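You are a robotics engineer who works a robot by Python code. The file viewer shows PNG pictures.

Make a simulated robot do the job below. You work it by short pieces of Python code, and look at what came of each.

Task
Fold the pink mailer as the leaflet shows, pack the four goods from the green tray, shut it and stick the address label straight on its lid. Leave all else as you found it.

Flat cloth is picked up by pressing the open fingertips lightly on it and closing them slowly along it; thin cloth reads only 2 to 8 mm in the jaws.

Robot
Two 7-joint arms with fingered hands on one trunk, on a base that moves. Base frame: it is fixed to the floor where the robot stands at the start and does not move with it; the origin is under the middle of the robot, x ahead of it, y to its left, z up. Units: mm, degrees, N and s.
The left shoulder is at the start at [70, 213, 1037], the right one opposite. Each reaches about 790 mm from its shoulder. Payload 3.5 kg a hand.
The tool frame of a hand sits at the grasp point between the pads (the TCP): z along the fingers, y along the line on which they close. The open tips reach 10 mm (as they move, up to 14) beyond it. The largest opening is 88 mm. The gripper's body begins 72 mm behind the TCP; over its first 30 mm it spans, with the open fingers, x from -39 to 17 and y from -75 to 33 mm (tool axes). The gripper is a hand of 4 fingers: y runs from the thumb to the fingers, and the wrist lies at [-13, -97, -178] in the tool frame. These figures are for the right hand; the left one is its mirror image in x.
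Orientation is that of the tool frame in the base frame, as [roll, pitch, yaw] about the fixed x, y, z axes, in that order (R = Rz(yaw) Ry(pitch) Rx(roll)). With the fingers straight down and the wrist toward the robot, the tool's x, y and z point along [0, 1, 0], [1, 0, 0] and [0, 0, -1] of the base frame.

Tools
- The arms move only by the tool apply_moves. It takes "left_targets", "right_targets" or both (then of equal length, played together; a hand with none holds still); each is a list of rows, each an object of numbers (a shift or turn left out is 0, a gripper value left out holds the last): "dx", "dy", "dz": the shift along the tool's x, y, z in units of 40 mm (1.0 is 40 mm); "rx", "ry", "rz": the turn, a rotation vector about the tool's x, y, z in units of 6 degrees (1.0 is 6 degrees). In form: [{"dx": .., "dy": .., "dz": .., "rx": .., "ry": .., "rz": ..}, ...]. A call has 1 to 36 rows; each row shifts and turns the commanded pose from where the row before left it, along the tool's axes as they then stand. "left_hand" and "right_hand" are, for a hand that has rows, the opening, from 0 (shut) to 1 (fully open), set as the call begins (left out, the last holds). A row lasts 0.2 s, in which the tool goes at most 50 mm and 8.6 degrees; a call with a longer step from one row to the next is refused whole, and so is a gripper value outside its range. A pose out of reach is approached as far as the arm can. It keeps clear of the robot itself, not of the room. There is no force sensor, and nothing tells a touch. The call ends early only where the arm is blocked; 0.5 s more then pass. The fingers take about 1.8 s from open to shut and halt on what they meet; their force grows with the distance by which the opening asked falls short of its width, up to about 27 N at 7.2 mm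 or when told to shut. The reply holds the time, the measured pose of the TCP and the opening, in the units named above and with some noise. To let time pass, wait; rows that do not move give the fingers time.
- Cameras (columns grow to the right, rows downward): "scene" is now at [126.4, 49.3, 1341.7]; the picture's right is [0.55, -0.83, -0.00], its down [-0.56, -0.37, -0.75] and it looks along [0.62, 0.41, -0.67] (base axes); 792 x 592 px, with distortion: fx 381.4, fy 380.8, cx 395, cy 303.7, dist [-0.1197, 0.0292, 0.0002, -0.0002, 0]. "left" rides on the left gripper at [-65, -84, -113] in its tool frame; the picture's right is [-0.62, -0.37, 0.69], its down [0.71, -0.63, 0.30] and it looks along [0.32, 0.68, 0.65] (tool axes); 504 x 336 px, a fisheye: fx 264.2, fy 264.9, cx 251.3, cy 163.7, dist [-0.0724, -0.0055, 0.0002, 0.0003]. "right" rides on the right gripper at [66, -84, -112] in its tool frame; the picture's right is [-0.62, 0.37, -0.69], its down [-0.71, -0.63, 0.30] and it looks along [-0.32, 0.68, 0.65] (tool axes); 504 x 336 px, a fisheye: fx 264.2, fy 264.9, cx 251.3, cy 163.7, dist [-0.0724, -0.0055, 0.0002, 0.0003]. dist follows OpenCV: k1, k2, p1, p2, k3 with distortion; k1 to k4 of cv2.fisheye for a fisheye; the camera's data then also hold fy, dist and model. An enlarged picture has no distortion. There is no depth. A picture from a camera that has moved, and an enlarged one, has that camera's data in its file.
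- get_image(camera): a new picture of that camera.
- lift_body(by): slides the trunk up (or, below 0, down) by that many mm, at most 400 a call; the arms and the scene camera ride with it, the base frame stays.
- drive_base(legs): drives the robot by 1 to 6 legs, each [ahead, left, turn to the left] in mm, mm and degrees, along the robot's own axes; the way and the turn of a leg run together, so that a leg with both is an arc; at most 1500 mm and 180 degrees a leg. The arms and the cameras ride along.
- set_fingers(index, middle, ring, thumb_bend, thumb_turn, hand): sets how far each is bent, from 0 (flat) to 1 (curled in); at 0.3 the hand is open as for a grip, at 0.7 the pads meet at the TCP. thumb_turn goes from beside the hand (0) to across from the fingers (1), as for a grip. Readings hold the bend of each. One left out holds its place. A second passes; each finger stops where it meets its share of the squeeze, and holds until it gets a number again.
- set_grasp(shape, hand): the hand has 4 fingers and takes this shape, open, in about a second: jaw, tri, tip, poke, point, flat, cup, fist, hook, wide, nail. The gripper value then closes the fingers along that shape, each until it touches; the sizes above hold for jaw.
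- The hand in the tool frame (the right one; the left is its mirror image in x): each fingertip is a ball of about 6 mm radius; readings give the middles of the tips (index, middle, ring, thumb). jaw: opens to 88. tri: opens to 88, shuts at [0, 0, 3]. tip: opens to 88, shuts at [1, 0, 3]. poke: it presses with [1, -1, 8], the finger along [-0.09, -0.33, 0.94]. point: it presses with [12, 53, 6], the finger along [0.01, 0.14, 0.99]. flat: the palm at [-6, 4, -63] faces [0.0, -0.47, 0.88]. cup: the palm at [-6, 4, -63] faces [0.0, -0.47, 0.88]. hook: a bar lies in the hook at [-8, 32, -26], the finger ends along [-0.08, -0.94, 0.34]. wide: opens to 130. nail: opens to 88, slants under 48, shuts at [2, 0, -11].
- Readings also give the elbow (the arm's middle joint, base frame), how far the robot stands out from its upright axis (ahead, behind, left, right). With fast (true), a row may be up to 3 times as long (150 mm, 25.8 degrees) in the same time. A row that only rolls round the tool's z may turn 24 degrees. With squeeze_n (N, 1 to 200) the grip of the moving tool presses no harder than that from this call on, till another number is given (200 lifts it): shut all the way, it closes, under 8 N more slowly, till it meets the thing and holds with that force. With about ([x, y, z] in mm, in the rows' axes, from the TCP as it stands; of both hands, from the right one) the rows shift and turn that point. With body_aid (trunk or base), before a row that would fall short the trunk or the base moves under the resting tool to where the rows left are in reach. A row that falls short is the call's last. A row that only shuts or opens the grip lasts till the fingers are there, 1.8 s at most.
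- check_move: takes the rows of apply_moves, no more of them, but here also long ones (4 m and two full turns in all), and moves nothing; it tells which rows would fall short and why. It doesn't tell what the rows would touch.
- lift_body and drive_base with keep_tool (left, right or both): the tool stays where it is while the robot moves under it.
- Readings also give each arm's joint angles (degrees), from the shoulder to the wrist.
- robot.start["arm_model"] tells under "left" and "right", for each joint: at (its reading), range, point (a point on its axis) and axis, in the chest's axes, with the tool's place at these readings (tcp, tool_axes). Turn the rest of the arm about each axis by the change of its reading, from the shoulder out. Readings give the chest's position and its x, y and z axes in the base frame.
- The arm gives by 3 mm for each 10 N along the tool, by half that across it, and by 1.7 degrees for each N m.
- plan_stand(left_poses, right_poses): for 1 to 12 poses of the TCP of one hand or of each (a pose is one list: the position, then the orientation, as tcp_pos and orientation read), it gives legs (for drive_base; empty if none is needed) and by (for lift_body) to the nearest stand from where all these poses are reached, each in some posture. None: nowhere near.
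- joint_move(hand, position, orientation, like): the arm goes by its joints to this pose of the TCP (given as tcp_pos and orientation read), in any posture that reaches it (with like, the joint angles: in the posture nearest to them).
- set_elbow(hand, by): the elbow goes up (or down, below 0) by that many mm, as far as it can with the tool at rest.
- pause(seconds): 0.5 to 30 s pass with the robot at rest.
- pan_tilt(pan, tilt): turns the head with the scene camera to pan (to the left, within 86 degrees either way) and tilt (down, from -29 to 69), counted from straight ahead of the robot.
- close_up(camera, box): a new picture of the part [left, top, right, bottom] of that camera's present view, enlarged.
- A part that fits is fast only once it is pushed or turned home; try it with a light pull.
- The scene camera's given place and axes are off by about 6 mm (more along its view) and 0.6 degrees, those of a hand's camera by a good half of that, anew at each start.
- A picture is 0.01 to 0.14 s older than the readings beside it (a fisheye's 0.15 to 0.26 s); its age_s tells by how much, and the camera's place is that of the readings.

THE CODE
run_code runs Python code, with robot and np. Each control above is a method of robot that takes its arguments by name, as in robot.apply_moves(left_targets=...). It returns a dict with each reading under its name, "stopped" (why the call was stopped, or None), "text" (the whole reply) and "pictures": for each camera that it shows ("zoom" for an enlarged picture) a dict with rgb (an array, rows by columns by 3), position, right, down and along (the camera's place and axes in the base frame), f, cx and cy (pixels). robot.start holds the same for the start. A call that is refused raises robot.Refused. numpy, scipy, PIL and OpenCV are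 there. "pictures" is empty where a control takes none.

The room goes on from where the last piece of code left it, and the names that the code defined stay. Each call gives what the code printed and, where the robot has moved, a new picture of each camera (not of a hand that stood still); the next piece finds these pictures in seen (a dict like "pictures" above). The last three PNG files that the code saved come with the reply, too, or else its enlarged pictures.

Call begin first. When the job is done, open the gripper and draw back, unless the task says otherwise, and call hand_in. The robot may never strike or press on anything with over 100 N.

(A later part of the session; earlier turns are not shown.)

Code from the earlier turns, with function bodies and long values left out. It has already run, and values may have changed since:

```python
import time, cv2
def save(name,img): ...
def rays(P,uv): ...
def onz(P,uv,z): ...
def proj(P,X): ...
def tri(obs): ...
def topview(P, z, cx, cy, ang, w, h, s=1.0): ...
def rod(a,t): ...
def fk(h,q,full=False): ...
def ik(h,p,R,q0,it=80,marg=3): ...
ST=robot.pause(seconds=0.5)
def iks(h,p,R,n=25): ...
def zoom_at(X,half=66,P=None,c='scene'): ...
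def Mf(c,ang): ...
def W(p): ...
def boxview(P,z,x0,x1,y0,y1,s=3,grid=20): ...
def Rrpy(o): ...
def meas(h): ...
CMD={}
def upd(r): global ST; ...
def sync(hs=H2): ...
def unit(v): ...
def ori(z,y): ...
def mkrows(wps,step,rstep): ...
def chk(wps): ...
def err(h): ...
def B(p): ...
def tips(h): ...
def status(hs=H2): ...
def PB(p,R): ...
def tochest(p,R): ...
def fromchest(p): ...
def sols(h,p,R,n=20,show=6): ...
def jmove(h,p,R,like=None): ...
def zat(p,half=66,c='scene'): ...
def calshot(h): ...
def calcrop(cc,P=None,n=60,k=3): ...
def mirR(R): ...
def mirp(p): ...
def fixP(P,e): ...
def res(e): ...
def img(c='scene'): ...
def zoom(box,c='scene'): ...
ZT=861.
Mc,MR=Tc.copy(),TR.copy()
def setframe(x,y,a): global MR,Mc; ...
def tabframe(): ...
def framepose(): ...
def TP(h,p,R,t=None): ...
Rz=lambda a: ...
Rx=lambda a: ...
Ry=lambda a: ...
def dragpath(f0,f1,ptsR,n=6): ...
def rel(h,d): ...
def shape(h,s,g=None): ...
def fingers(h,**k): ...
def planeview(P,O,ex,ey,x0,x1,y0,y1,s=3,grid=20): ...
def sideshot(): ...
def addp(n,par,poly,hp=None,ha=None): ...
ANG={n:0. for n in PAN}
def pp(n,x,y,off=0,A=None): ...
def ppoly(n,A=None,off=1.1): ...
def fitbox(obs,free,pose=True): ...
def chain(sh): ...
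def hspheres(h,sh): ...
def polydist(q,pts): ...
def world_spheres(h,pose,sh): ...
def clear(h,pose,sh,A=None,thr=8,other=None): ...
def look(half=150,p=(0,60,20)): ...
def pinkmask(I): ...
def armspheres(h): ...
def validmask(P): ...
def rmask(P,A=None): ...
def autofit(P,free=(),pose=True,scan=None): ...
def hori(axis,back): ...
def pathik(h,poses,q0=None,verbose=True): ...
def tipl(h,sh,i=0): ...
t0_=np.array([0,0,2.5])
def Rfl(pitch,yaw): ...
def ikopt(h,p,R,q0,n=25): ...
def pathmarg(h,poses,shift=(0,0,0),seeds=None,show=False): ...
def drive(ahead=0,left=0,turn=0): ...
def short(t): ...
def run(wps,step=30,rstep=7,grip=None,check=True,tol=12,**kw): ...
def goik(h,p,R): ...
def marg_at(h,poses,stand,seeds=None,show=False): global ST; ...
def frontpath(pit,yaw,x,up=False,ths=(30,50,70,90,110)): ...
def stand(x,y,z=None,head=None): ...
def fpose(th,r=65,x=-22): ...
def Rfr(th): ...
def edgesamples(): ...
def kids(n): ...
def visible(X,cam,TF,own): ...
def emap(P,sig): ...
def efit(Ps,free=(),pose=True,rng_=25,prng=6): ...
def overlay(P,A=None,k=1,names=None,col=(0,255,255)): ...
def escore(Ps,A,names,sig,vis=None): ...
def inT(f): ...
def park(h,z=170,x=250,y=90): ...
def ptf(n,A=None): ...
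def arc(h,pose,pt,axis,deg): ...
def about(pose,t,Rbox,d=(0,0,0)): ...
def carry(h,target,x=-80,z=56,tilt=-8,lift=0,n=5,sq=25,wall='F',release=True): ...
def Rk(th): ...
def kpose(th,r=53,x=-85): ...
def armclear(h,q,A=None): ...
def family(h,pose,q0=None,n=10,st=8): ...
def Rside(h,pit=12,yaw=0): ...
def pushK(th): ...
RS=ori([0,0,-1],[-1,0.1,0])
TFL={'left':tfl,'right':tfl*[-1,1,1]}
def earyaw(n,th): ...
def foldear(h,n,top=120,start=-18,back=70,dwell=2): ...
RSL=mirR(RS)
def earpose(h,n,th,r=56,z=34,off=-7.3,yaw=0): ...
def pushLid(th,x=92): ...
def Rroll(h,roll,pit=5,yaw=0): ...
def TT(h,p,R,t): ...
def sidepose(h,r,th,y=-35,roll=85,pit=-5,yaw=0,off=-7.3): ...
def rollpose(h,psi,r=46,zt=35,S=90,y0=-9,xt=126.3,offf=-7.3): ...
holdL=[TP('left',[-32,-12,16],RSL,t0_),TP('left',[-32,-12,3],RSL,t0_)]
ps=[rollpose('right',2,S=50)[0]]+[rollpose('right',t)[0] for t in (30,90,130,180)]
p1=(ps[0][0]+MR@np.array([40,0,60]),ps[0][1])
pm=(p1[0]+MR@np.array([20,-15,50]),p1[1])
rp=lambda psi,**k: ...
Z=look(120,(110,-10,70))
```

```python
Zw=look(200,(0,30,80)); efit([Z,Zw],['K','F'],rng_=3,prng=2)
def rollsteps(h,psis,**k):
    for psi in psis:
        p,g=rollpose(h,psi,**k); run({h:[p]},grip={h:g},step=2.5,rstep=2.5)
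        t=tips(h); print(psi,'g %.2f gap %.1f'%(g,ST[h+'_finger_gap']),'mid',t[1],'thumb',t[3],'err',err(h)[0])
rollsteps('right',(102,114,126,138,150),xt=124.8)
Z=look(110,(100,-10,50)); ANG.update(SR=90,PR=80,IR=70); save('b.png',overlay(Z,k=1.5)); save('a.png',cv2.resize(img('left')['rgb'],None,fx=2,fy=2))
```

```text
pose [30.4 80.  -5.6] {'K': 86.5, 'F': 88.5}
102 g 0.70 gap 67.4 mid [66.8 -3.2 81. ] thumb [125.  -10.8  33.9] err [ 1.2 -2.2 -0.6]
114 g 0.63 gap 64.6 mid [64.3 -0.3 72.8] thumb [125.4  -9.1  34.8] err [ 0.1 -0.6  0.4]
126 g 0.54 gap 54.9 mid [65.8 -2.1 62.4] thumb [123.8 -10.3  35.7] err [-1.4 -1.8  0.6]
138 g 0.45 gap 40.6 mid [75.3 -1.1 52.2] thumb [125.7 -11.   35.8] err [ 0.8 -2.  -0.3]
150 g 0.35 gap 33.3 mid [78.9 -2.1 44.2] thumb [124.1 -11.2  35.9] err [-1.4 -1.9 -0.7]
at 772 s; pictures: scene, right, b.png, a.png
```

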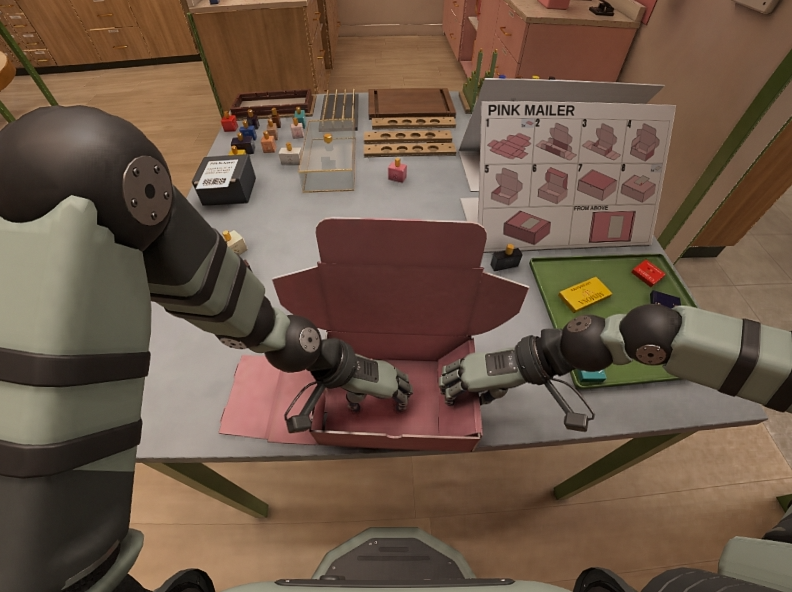

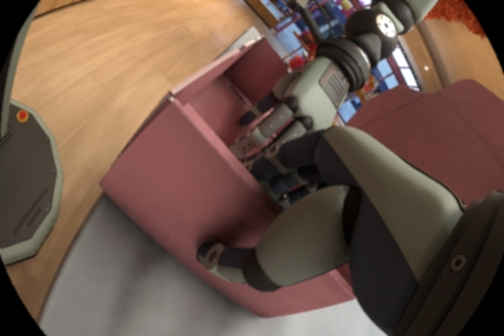

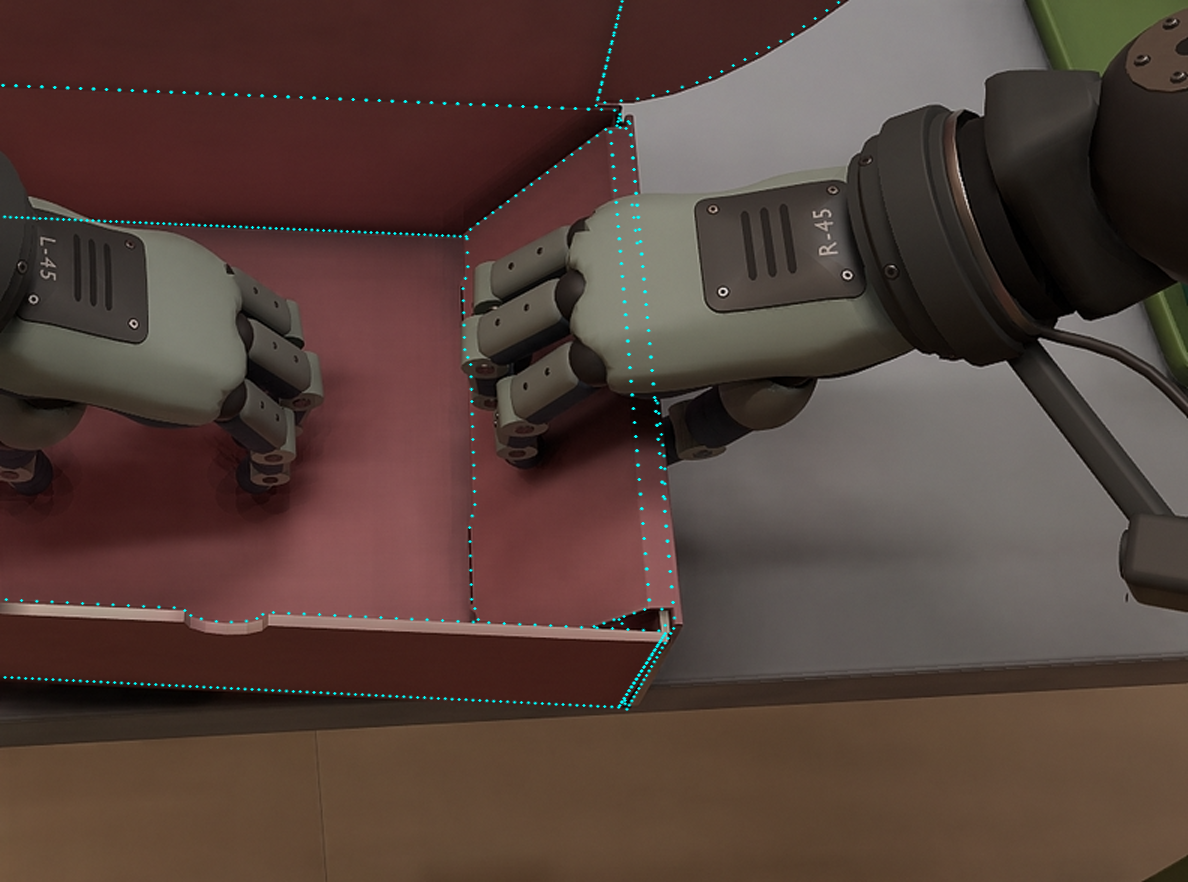

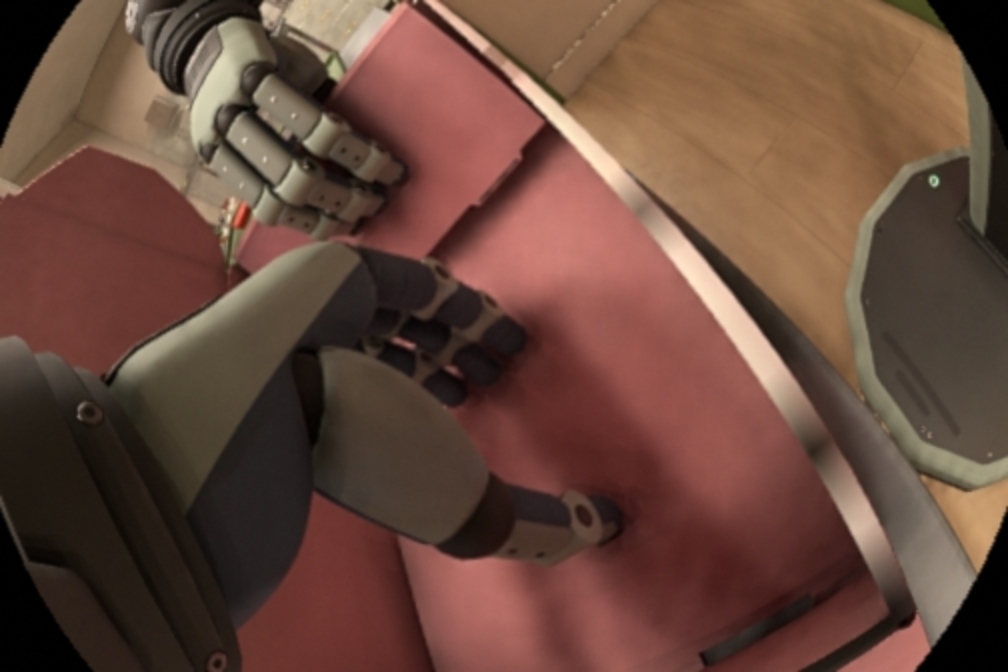

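```python
rollsteps('right',(160,),xt=124.8,r=50,zt=30)
rollsteps('right',(169,),xt=124.8,r=53,zt=27)
Z=look(80,(100,-10,30)); save('a.png',Z['rgb'])
p,g=rollpose('right',180,xt=124.8,r=53,zt=26.5); run({'right':[p]},grip={'right':0},step=2.5,rstep=2.5); upd(robot.pause(seconds=2)); status(['right'])
Z=look(80,(100,-10,30)); ANG.update(SR=90,PR=90,IR=90); save('b.png',overlay(Z,k=1.5)); save('c.png',zoom_at(W([110,-30,10]),70,None,'left')['rgb'])
```

```text
160 g 0.28 gap 22.0 mid [89.7  0.3 40.3] thumb [121.9  -9.7  33.6] err [-0.2 -1.2  2.9]
169 g 0.20 gap 21.2 mid [90.  -2.3 35.8] thumb [121.3 -10.5  33.5] err [-3.2 -2.   5. ]
right tcp [107.6  -9.7  36.5] err [-6.6 -0.7  7.2] [0.5 1.5 0.5] gap 18.9 bend [0.62, 0.62, 0.63, 0.62, 1.0] 
   q [ 105.5   55.7   64.3  127.5   38.3   -9.8 -105.2] elb [ 442.3 -105.1  333.1] 
   tips [[93.3, -16.1, 33.3], [91.5, -1.1, 35.0], [93.3, 12.4, 37.9], [121.8, -10.5, 34.0]]
at 777 s; pictures: scene, right, a.png, b.png, c.png
```

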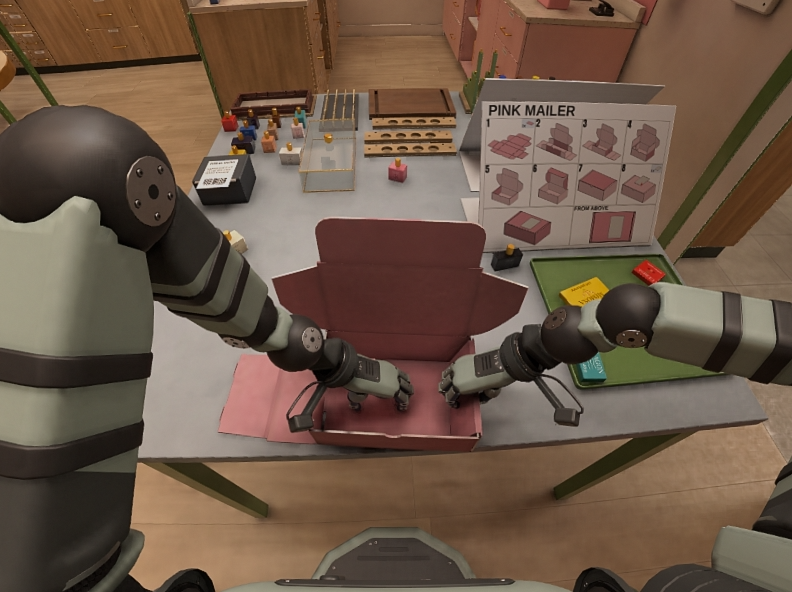

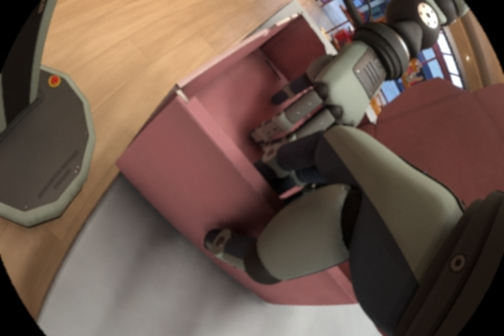

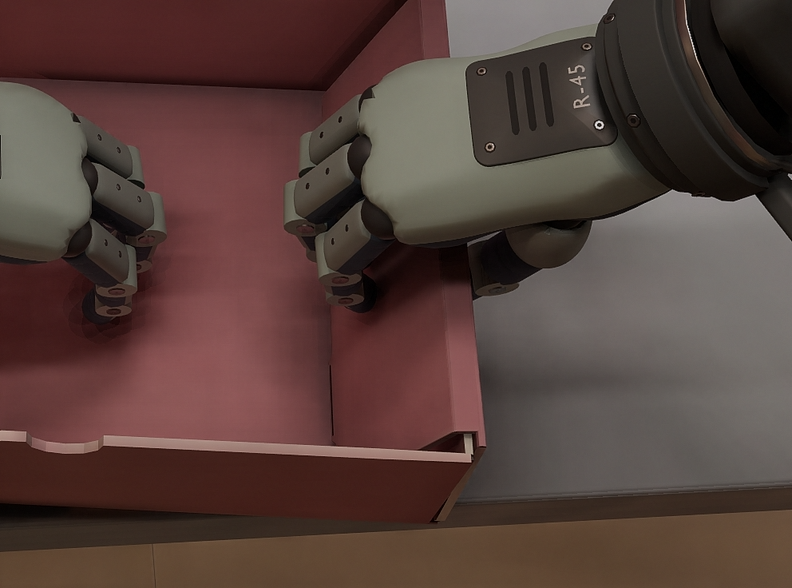

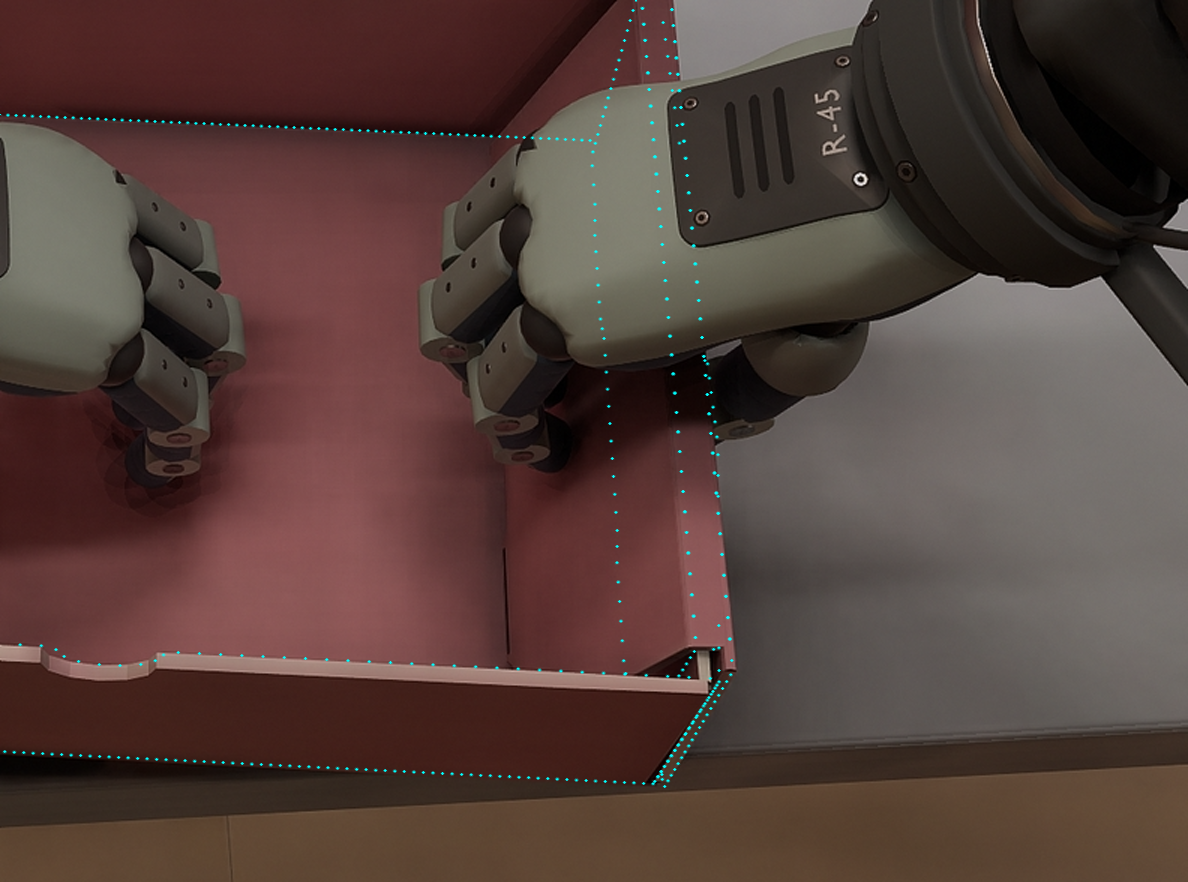

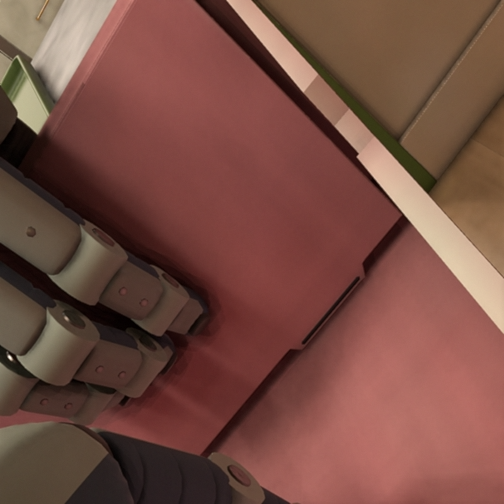

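```python
for dz,dx in ((5,-3),(3,0),(2,0),(2,0)):
    run({'right':[rel('right',[dx,0,dz])]},step=2); t=tips('right'); print(B(CMD['right'][0]),'gap',ST['right_finger_gap'],t[1],t[3],err('right')[0],err('left')[0])
Z=look(80,(100,-10,30)); save('b.png',overlay(Z,k=1.5)); save('c.png',zoom_at(W([110,-30,10]),70,None,'left')['rgb'])
```

```text
[111.2  -9.   34.3] gap 17.8 [91.2 -1.  35.2] [121.5 -10.6  34.5] [-3.9 -0.7  2.6] [0.4 0.3 5.9]
[111.2  -9.   37.3] gap 16.9 [93.9 -2.1 35.4] [123.4 -10.9  35.1] [-2.  -0.9  0.1] [0.5 0.2 6.4]
[111.2  -9.   39.3] gap 16.6 [94.6 -2.5 34.8] [124.1 -11.3  34.6] [-1.4 -1.3 -2.4] [0.9 0.4 6.4]
[111.2  -9.   41.3] gap 16.0 [96.4 -2.2 36.8] [125.4 -10.9  36.6] [-0.1 -0.9 -2.5] [0.7 1.5 6. ]
at 781 s; pictures: scene, b.png, c.png
```

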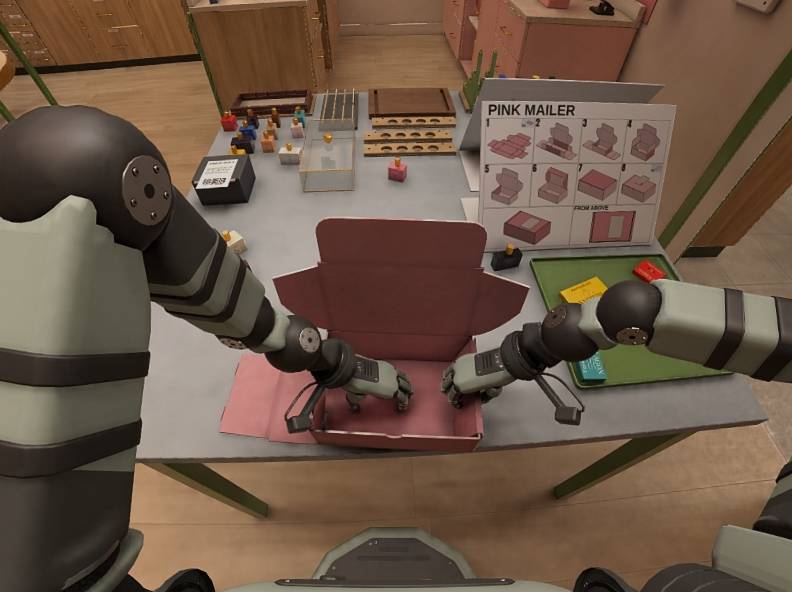

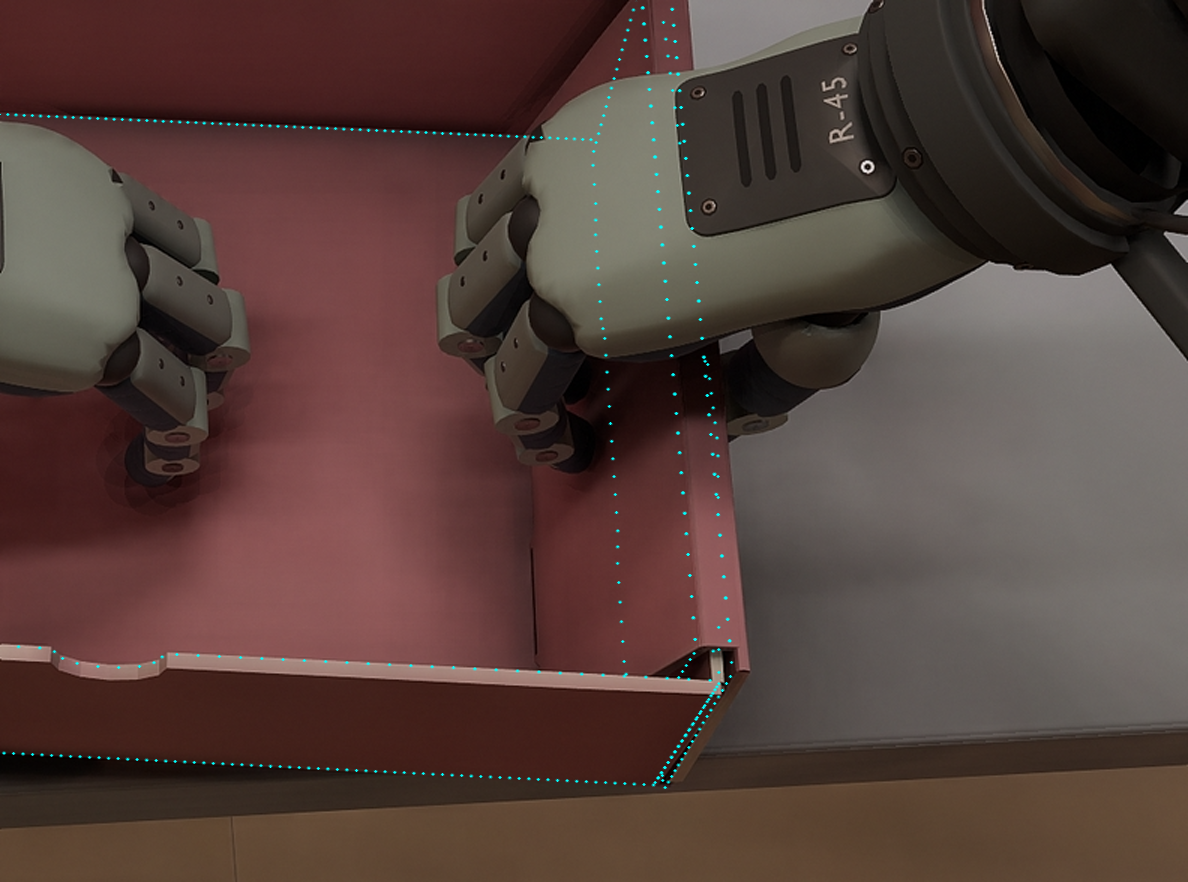

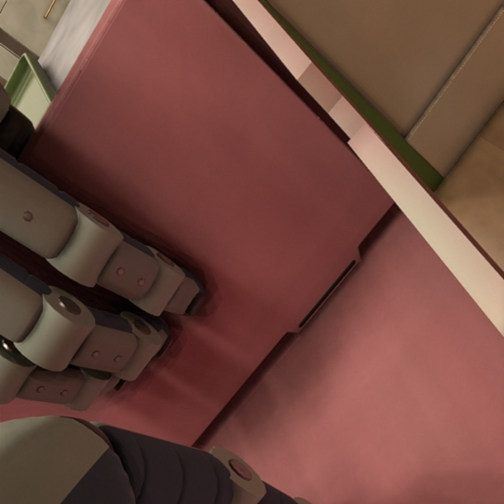

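```python
Pr=img('right'); a=zoom_at(W([113,-74,76]),42,Pr,'right'); Pl=img('left'); b=zoom_at(W([97,-40,3]),42,Pl,'left'); c_=zat([113,-74,76],66)
save('a.png',np.hstack([overlay(a),a['rgb']])); save('b.png',b['rgb']); 
u,v=proj(c_,W([110,-70,70]))[0].astype(int); save('c.png',cv2.resize(c_['rgb'][max(v-110,0):v+110,max(u-140,0):u+140],None,fx=4,fy=4,interpolation=cv2.INTER_CUBIC))
print(B(Pr['position']),B(Pl['position']))
```

```text
[195.2 -74.3 150.6] [-105.3  -85.5  123.8]
at 781 s; pictures: a.png, b.png, c.png
```

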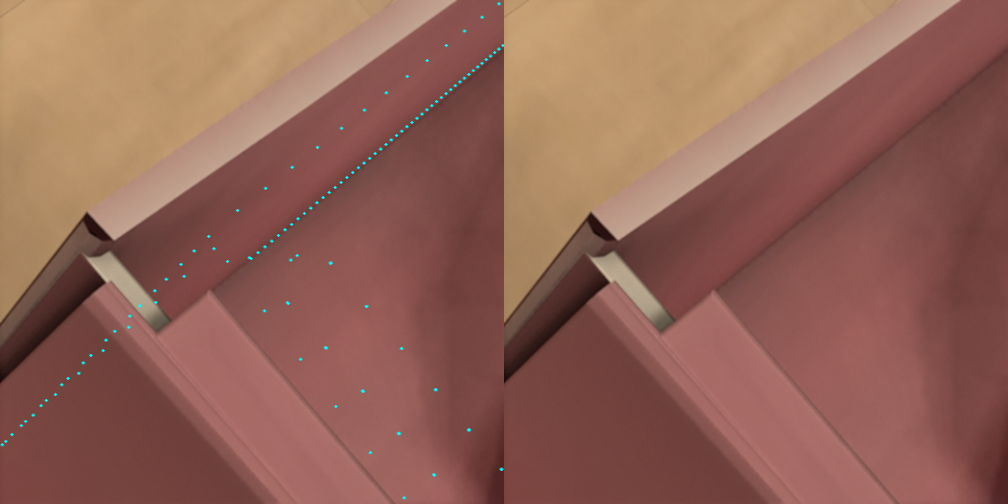

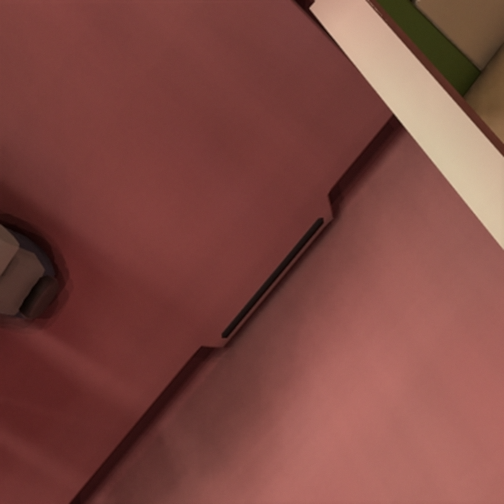

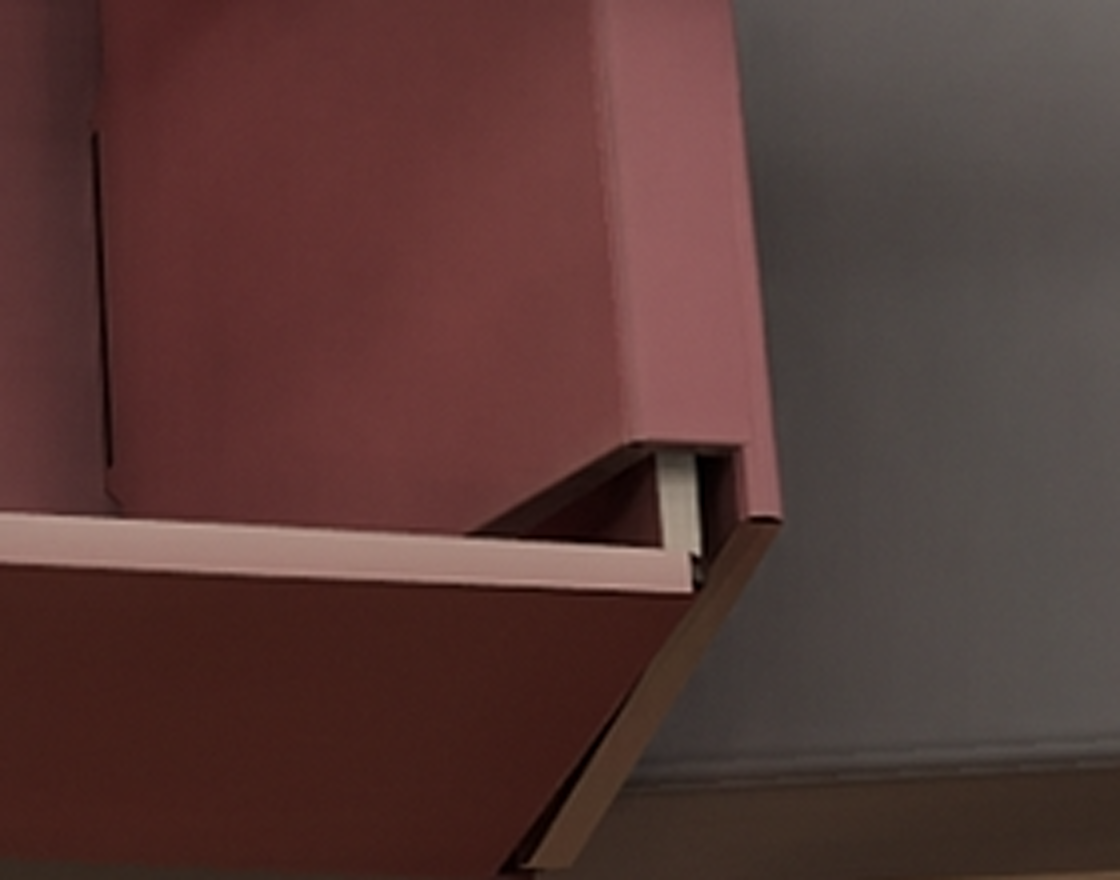

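```python
upd(robot.pause(seconds=2)); print('gap',ST['right_finger_gap'])
Rr=ori([0,0,-1],[-1,0,0])
run({'right':[rel('right',[0,0,-2.5])]},step=2)
run({'right':[PB([107,-9,39],Rr)]},grip={'right':0.4},step=2,rstep=2); run({'right':[CMD['right']]}); print(ST['right_finger_gap'],tips('right'))
ANG.update(IR=72)
for z in (22,19): print(z,clear('right',PB([106,-9,z],Rr),0.4,thr=6),clear('right',PB([114,-9,z],Rr),0.1,{'IR':90},thr=6))
run({'right':[PB([106,-9,21],Rr)]},step=3); status(['right'])
run({'right':[PB([110,-9,21],Rr)]},grip={'right':0},step=1,squeeze_n=200); upd(robot.pause(seconds=1)); status(['right'])
save('c.png',zoom_at(W([110,-30,10]),70,None,'left')['rgb'])
```

```text
gap 15.1
36.3 [[ 82.8 -15.9  34.6]
 [ 80.8  -1.9  34.9]
 [ 81.   11.8  37.5]
 [129.8 -11.2  35.8]]
22 {'EFR': ('thtip', 1.1), 'SR': ('th1', 3.1), 'PR': ('th1', 3.1), 'IR': ('idxtip', 1.2)} {'EFR': ('thtip', -3.8), 'SR': ('thtip', 0.2), 'PR': ('palm', 5.4), 'IR': ('idxtip', 0.2)}
19 {'EFR': ('thtip', 1.1), 'SR': ('th1', 2.9), 'PR': ('th1', 2.9), 'IR': ('idxtip', 0.3)} {'EFR': ('thtip', -3.8), 'SR': ('thtip', 0.2), 'PR': ('palm', 3.4), 'IR': ('idxtip', 0.2)}
right tcp [104.5 -10.6  19.5] err [-1.5 -1.6 -1.5] [-0.1  0.4  0.2] gap 35.1 bend [0.54, 0.54, 0.54, 0.55, 1.0] 
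   q [ 103.6   54.1   62.8  126.6   36.6   -7.9 -105.8] elb [437.5 -98.9 326.3] 
   tips [[82.3, -15.5, 16.1], [80.3, -1.4, 16.4], [80.5, 12.3, 19.0], [129.4, -10.8, 16.9]]
right tcp [111.6 -10.4  19.6] err [ 1.6 -1.4 -1.4] [-0.   0.3  0.2] gap 8.9 bend [0.71, 0.71, 0.7, 0.62, 1.0] 
   q [ 103.8   54.9   62.4  126.4   36.8   -8.5 -106.6] elb [439.9 -96.5 325.9] 
   tips [[107.1, -14.9, 17.7], [105.4, -2.2, 17.2], [105.4, 12.9, 20.3], [122.2, -10.7, 18.9]]
at 789 s; pictures: scene, right, c.png
```

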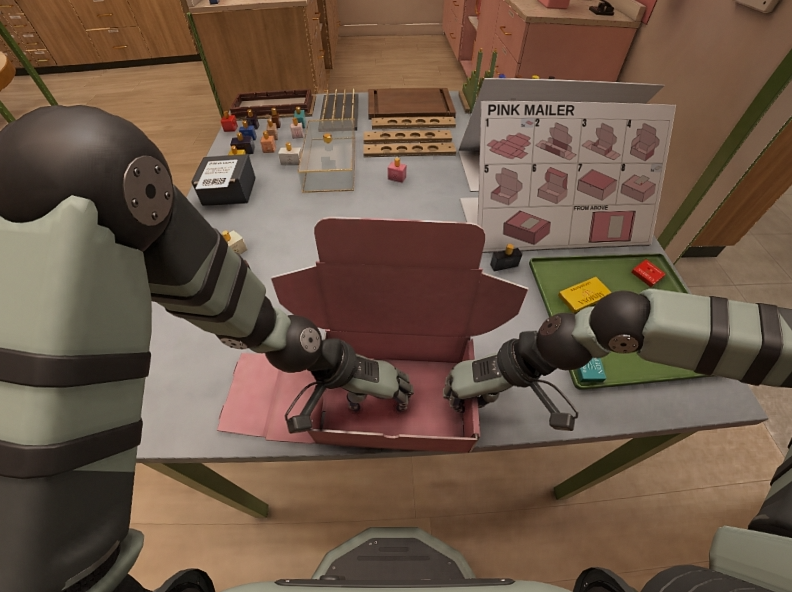

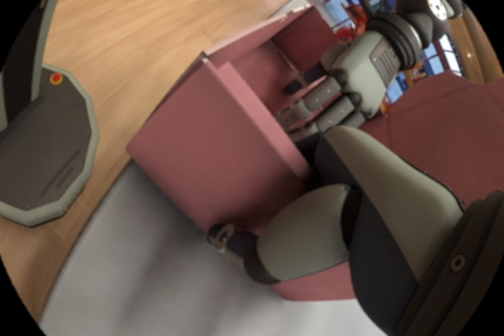

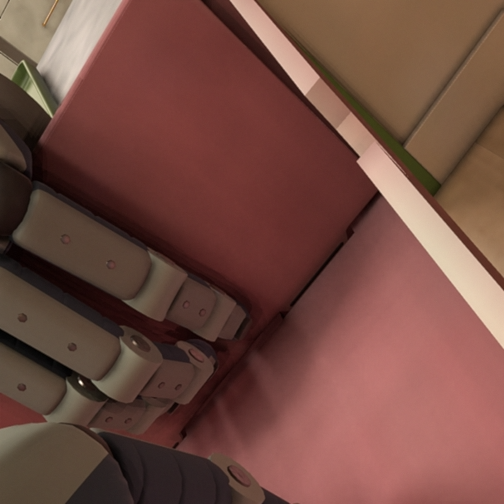

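```python
upd(robot.pause(seconds=4))
run({'right':[PB([112.5,-9,21],Rr)]},grip={'right':0.18},step=1); run({'right':[CMD['right']]})
run({'right':[CMD['right']]},grip={'right':0.45}); run({'right':[rel('right',[0,0,90])]},step=12); run({'right':[PB([240,-10,150],RS)]})
ANG.update(SR=90,PR=90,IR=90,EFR=90,EKR=90)
Z=look(90,(90,-10,30)); Zw=look(200,(0,30,80)); efit([Z,Zw],['K','F'],rng_=4,prng=2); save('b.png',overlay(Z,k=1.5)); save('c.png',zoom_at(W([110,-20,10]),70,None,'left')['rgb']); save('a.png',Z['rgb'])
```

```text
pose [28.1 80.8 -6.2] {'K': 87.0, 'F': 88.5}
at 800 s; pictures: scene, right, left, b.png, c.png, a.png
```

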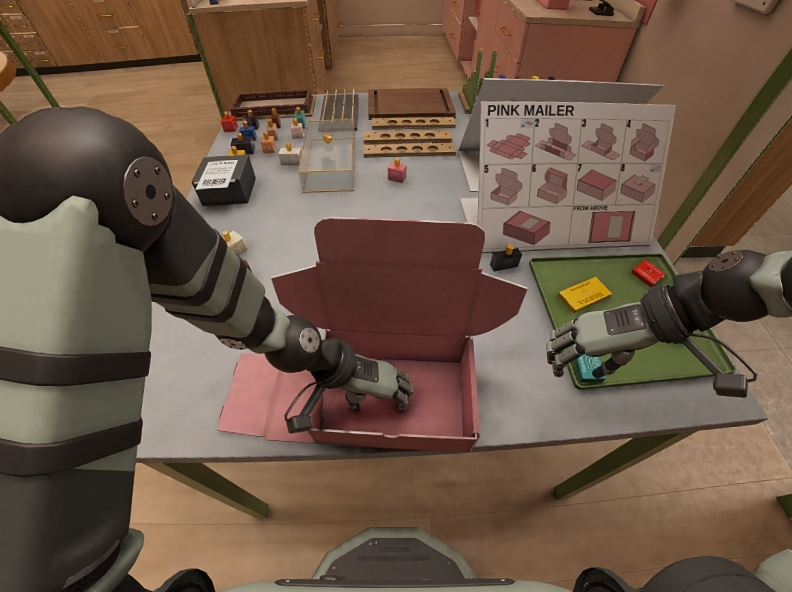

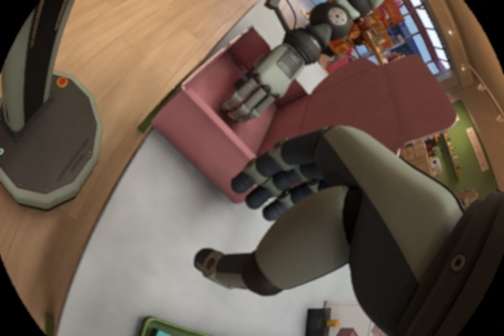

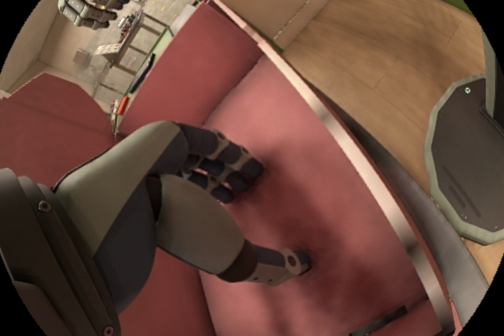

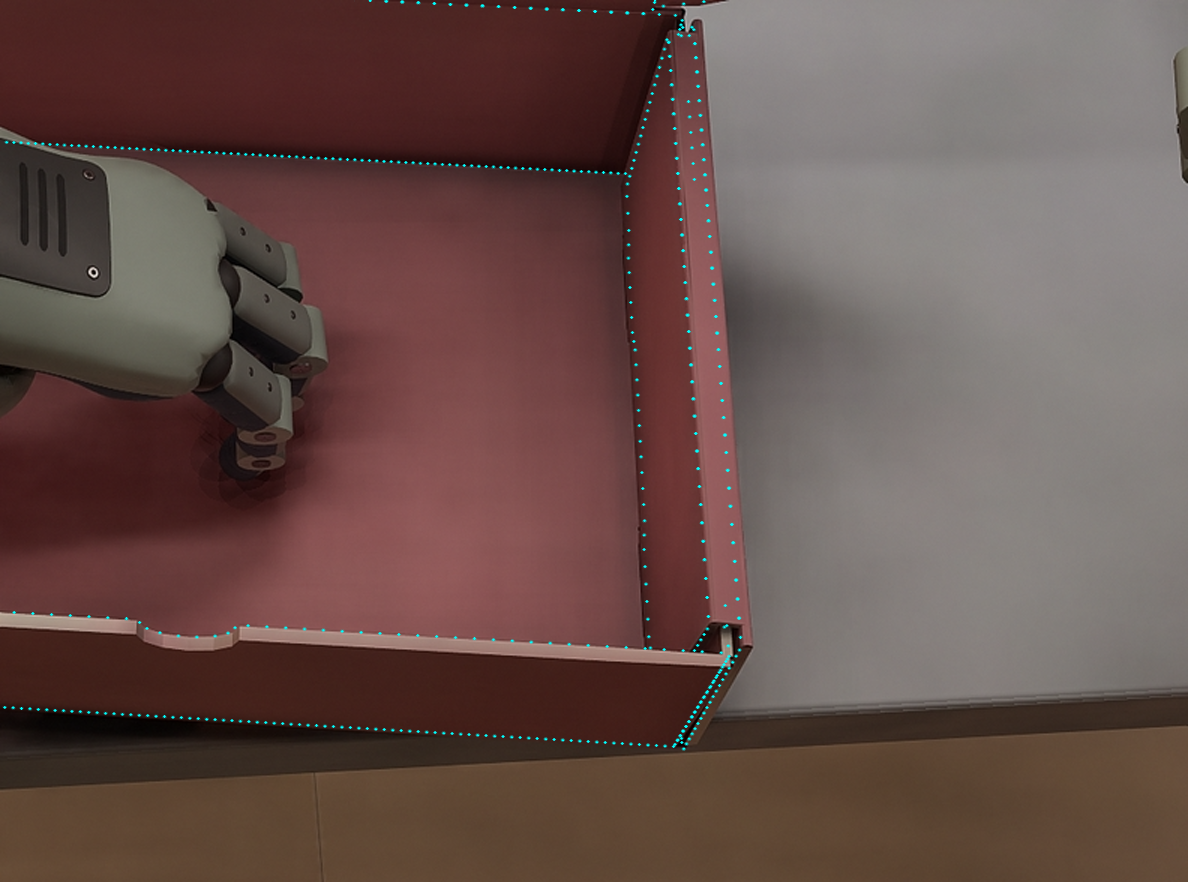

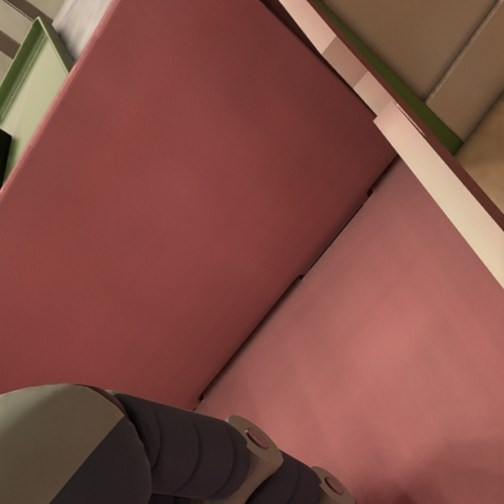

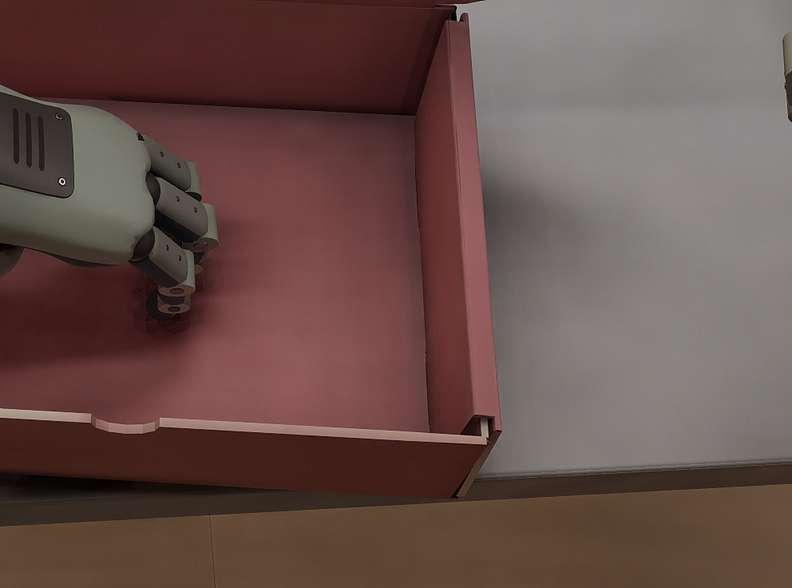

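```python
run({'left':[rel('left',[0,0,20]),rel('left',[10,0,120])]},step=15); run({'left':[PB([-250,0,150],RSL)]})
shape('left','flat'); upd(robot.pause(seconds=1)); TFL['left']=tfl=np.array(ST['left_fingertips'][1]); print(ST['left_fingertips'])
Zw=look(200,(0,30,80)); efit([Zw],['K','WL','EKL','EFL'],rng_=5,prng=2); save('a.png',overlay(Zw))
f0=np.array(framepose()); f1=np.array([22,78,6.5])
Rb=Rside('left',12,-22)
preL=[TP('left',[-235,40,120],Rside('left',15,-10),tfl),TP('left',[-215,100,45],Rb,tfl),TP('left',[-100,100,36],Rb,tfl)]
wl=[];wr=[]
for k in range(0,6):
    setframe(*(f0+(f1-f0)*k/5)); wl.append(TP('left',[-100,87,36],Rz(-k*1.5)@Rb,tfl)); wr.append(PB([114,-9,56],Rr)); print(clear('left',wl[-1],'flat',thr=6))
setframe(*f0)
for p in preL: print(clear('left',p,'flat',thr=6))
print(short(chk({'left':preL+wl})),short(chk({'right':[PB([114,-9,125],Rr)]+wr})))
```

```text
[[-9.1, 76.5, -16.4], [9.4, 89.2, -15.7], [27.0, 82.4, -19.1], [-35.1, 47.0, -39.8]]
pose [28.1 80.2 -6.4] {'K': 86.5, 'WL': 3.5, 'EKL': 93.0, 'EFL': 91.0}
{'K': ('idxtip', -5.7), 'EKL': ('idxtip', -2.8), 'WL': ('thtip', 0.6)}
{'K': ('idxtip', -5.5), 'EKL': ('idxtip', -2.6), 'WL': ('thtip', 0.9)}
{'K': ('idxtip', -5.4), 'EKL': ('idxtip', -2.4), 'WL': ('thtip', 1.3)}
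{'K': ('idxtip', -5.2), 'EKL': ('idxtip', -2.2), 'WL': ('thtip', 1.8)}
{'K': ('idxtip', -5.1), 'EKL': ('idxtip', -1.9), 'WL': ('thtip', 2.3)}
{'K': ('idxtip', -4.9), 'EKL': ('idxtip', -1.6), 'WL': ('thtip', 2.9)}
{}
{}
{}
every row is in reach every row is in reach
at 806 s; pictures: scene, left, a.png
```

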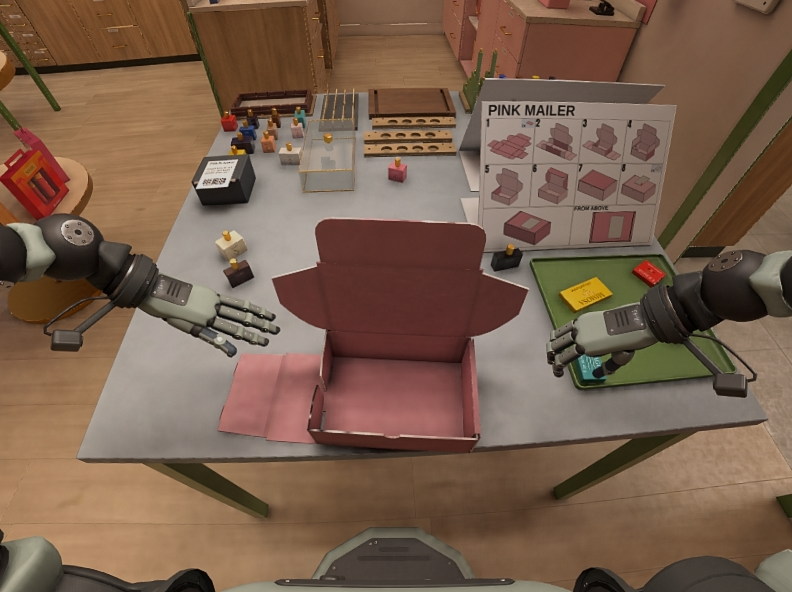

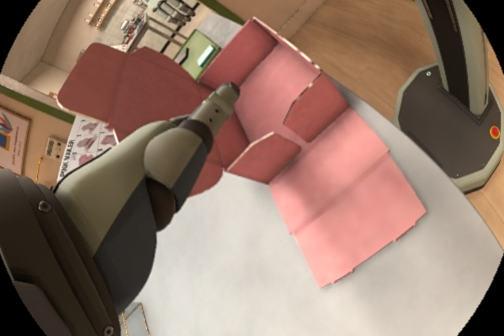

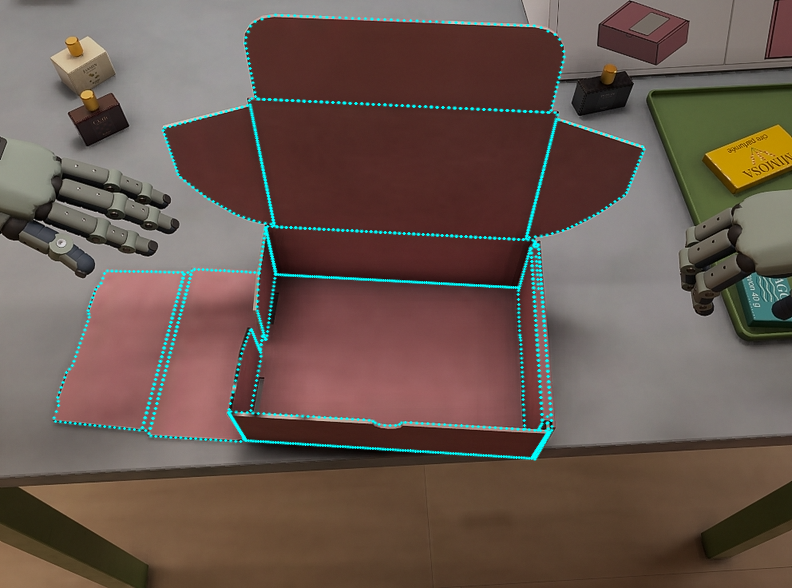

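```python
wl=[];wr=[]
for k in range(0,6):
    setframe(*(f0+(f1-f0)*k/5)); wl.append(TP('left',[-98,91.5,36],Rz(-k*1.5)@Rb,tfl)); wr.append(PB([114,-9,56],Rr))
setframe(*f0)
run({'left':preL[:2]},step=25); run({'left':preL[2:]+wl[:1]},step=10)
run({'right':[PB([114,-9,125],Rr)]},grip={'right':0.45}); run({'right':wr[:1]},step=15); run({'right':wr[:1]},grip={'right':0},squeeze_n=10)
run({'left':wl[1:],'right':wr[1:]},step=4,rstep=1.5); setframe(*f1)
run({'right':[CMD['right']]},grip={'right':0.45},squeeze_n=200); run({'right':[rel('right',[0,0,70])]},step=20)
run({'left':[rel('left',[-10,12,0]),rel('left',[-125,15,10])]},step=15)
Zw=look(200,(0,30,80)); efit([Zw],['K','EKL','EFL','F'],rng_=5,prng=6); save('a.png',overlay(Zw,k=1.5))
Z=look(66,(-240,-70,0)); save('b.png',inT(lambda:boxview(Z,ZT+1,-300,-120,-60,50,6,10)))
```

```text
pose [22.3 78.7  5.9] {'K': 86.5, 'EKL': 93.0, 'EFL': 91.0, 'F': 88.0}
at 827 s; pictures: scene, right, left, a.png, b.png
```

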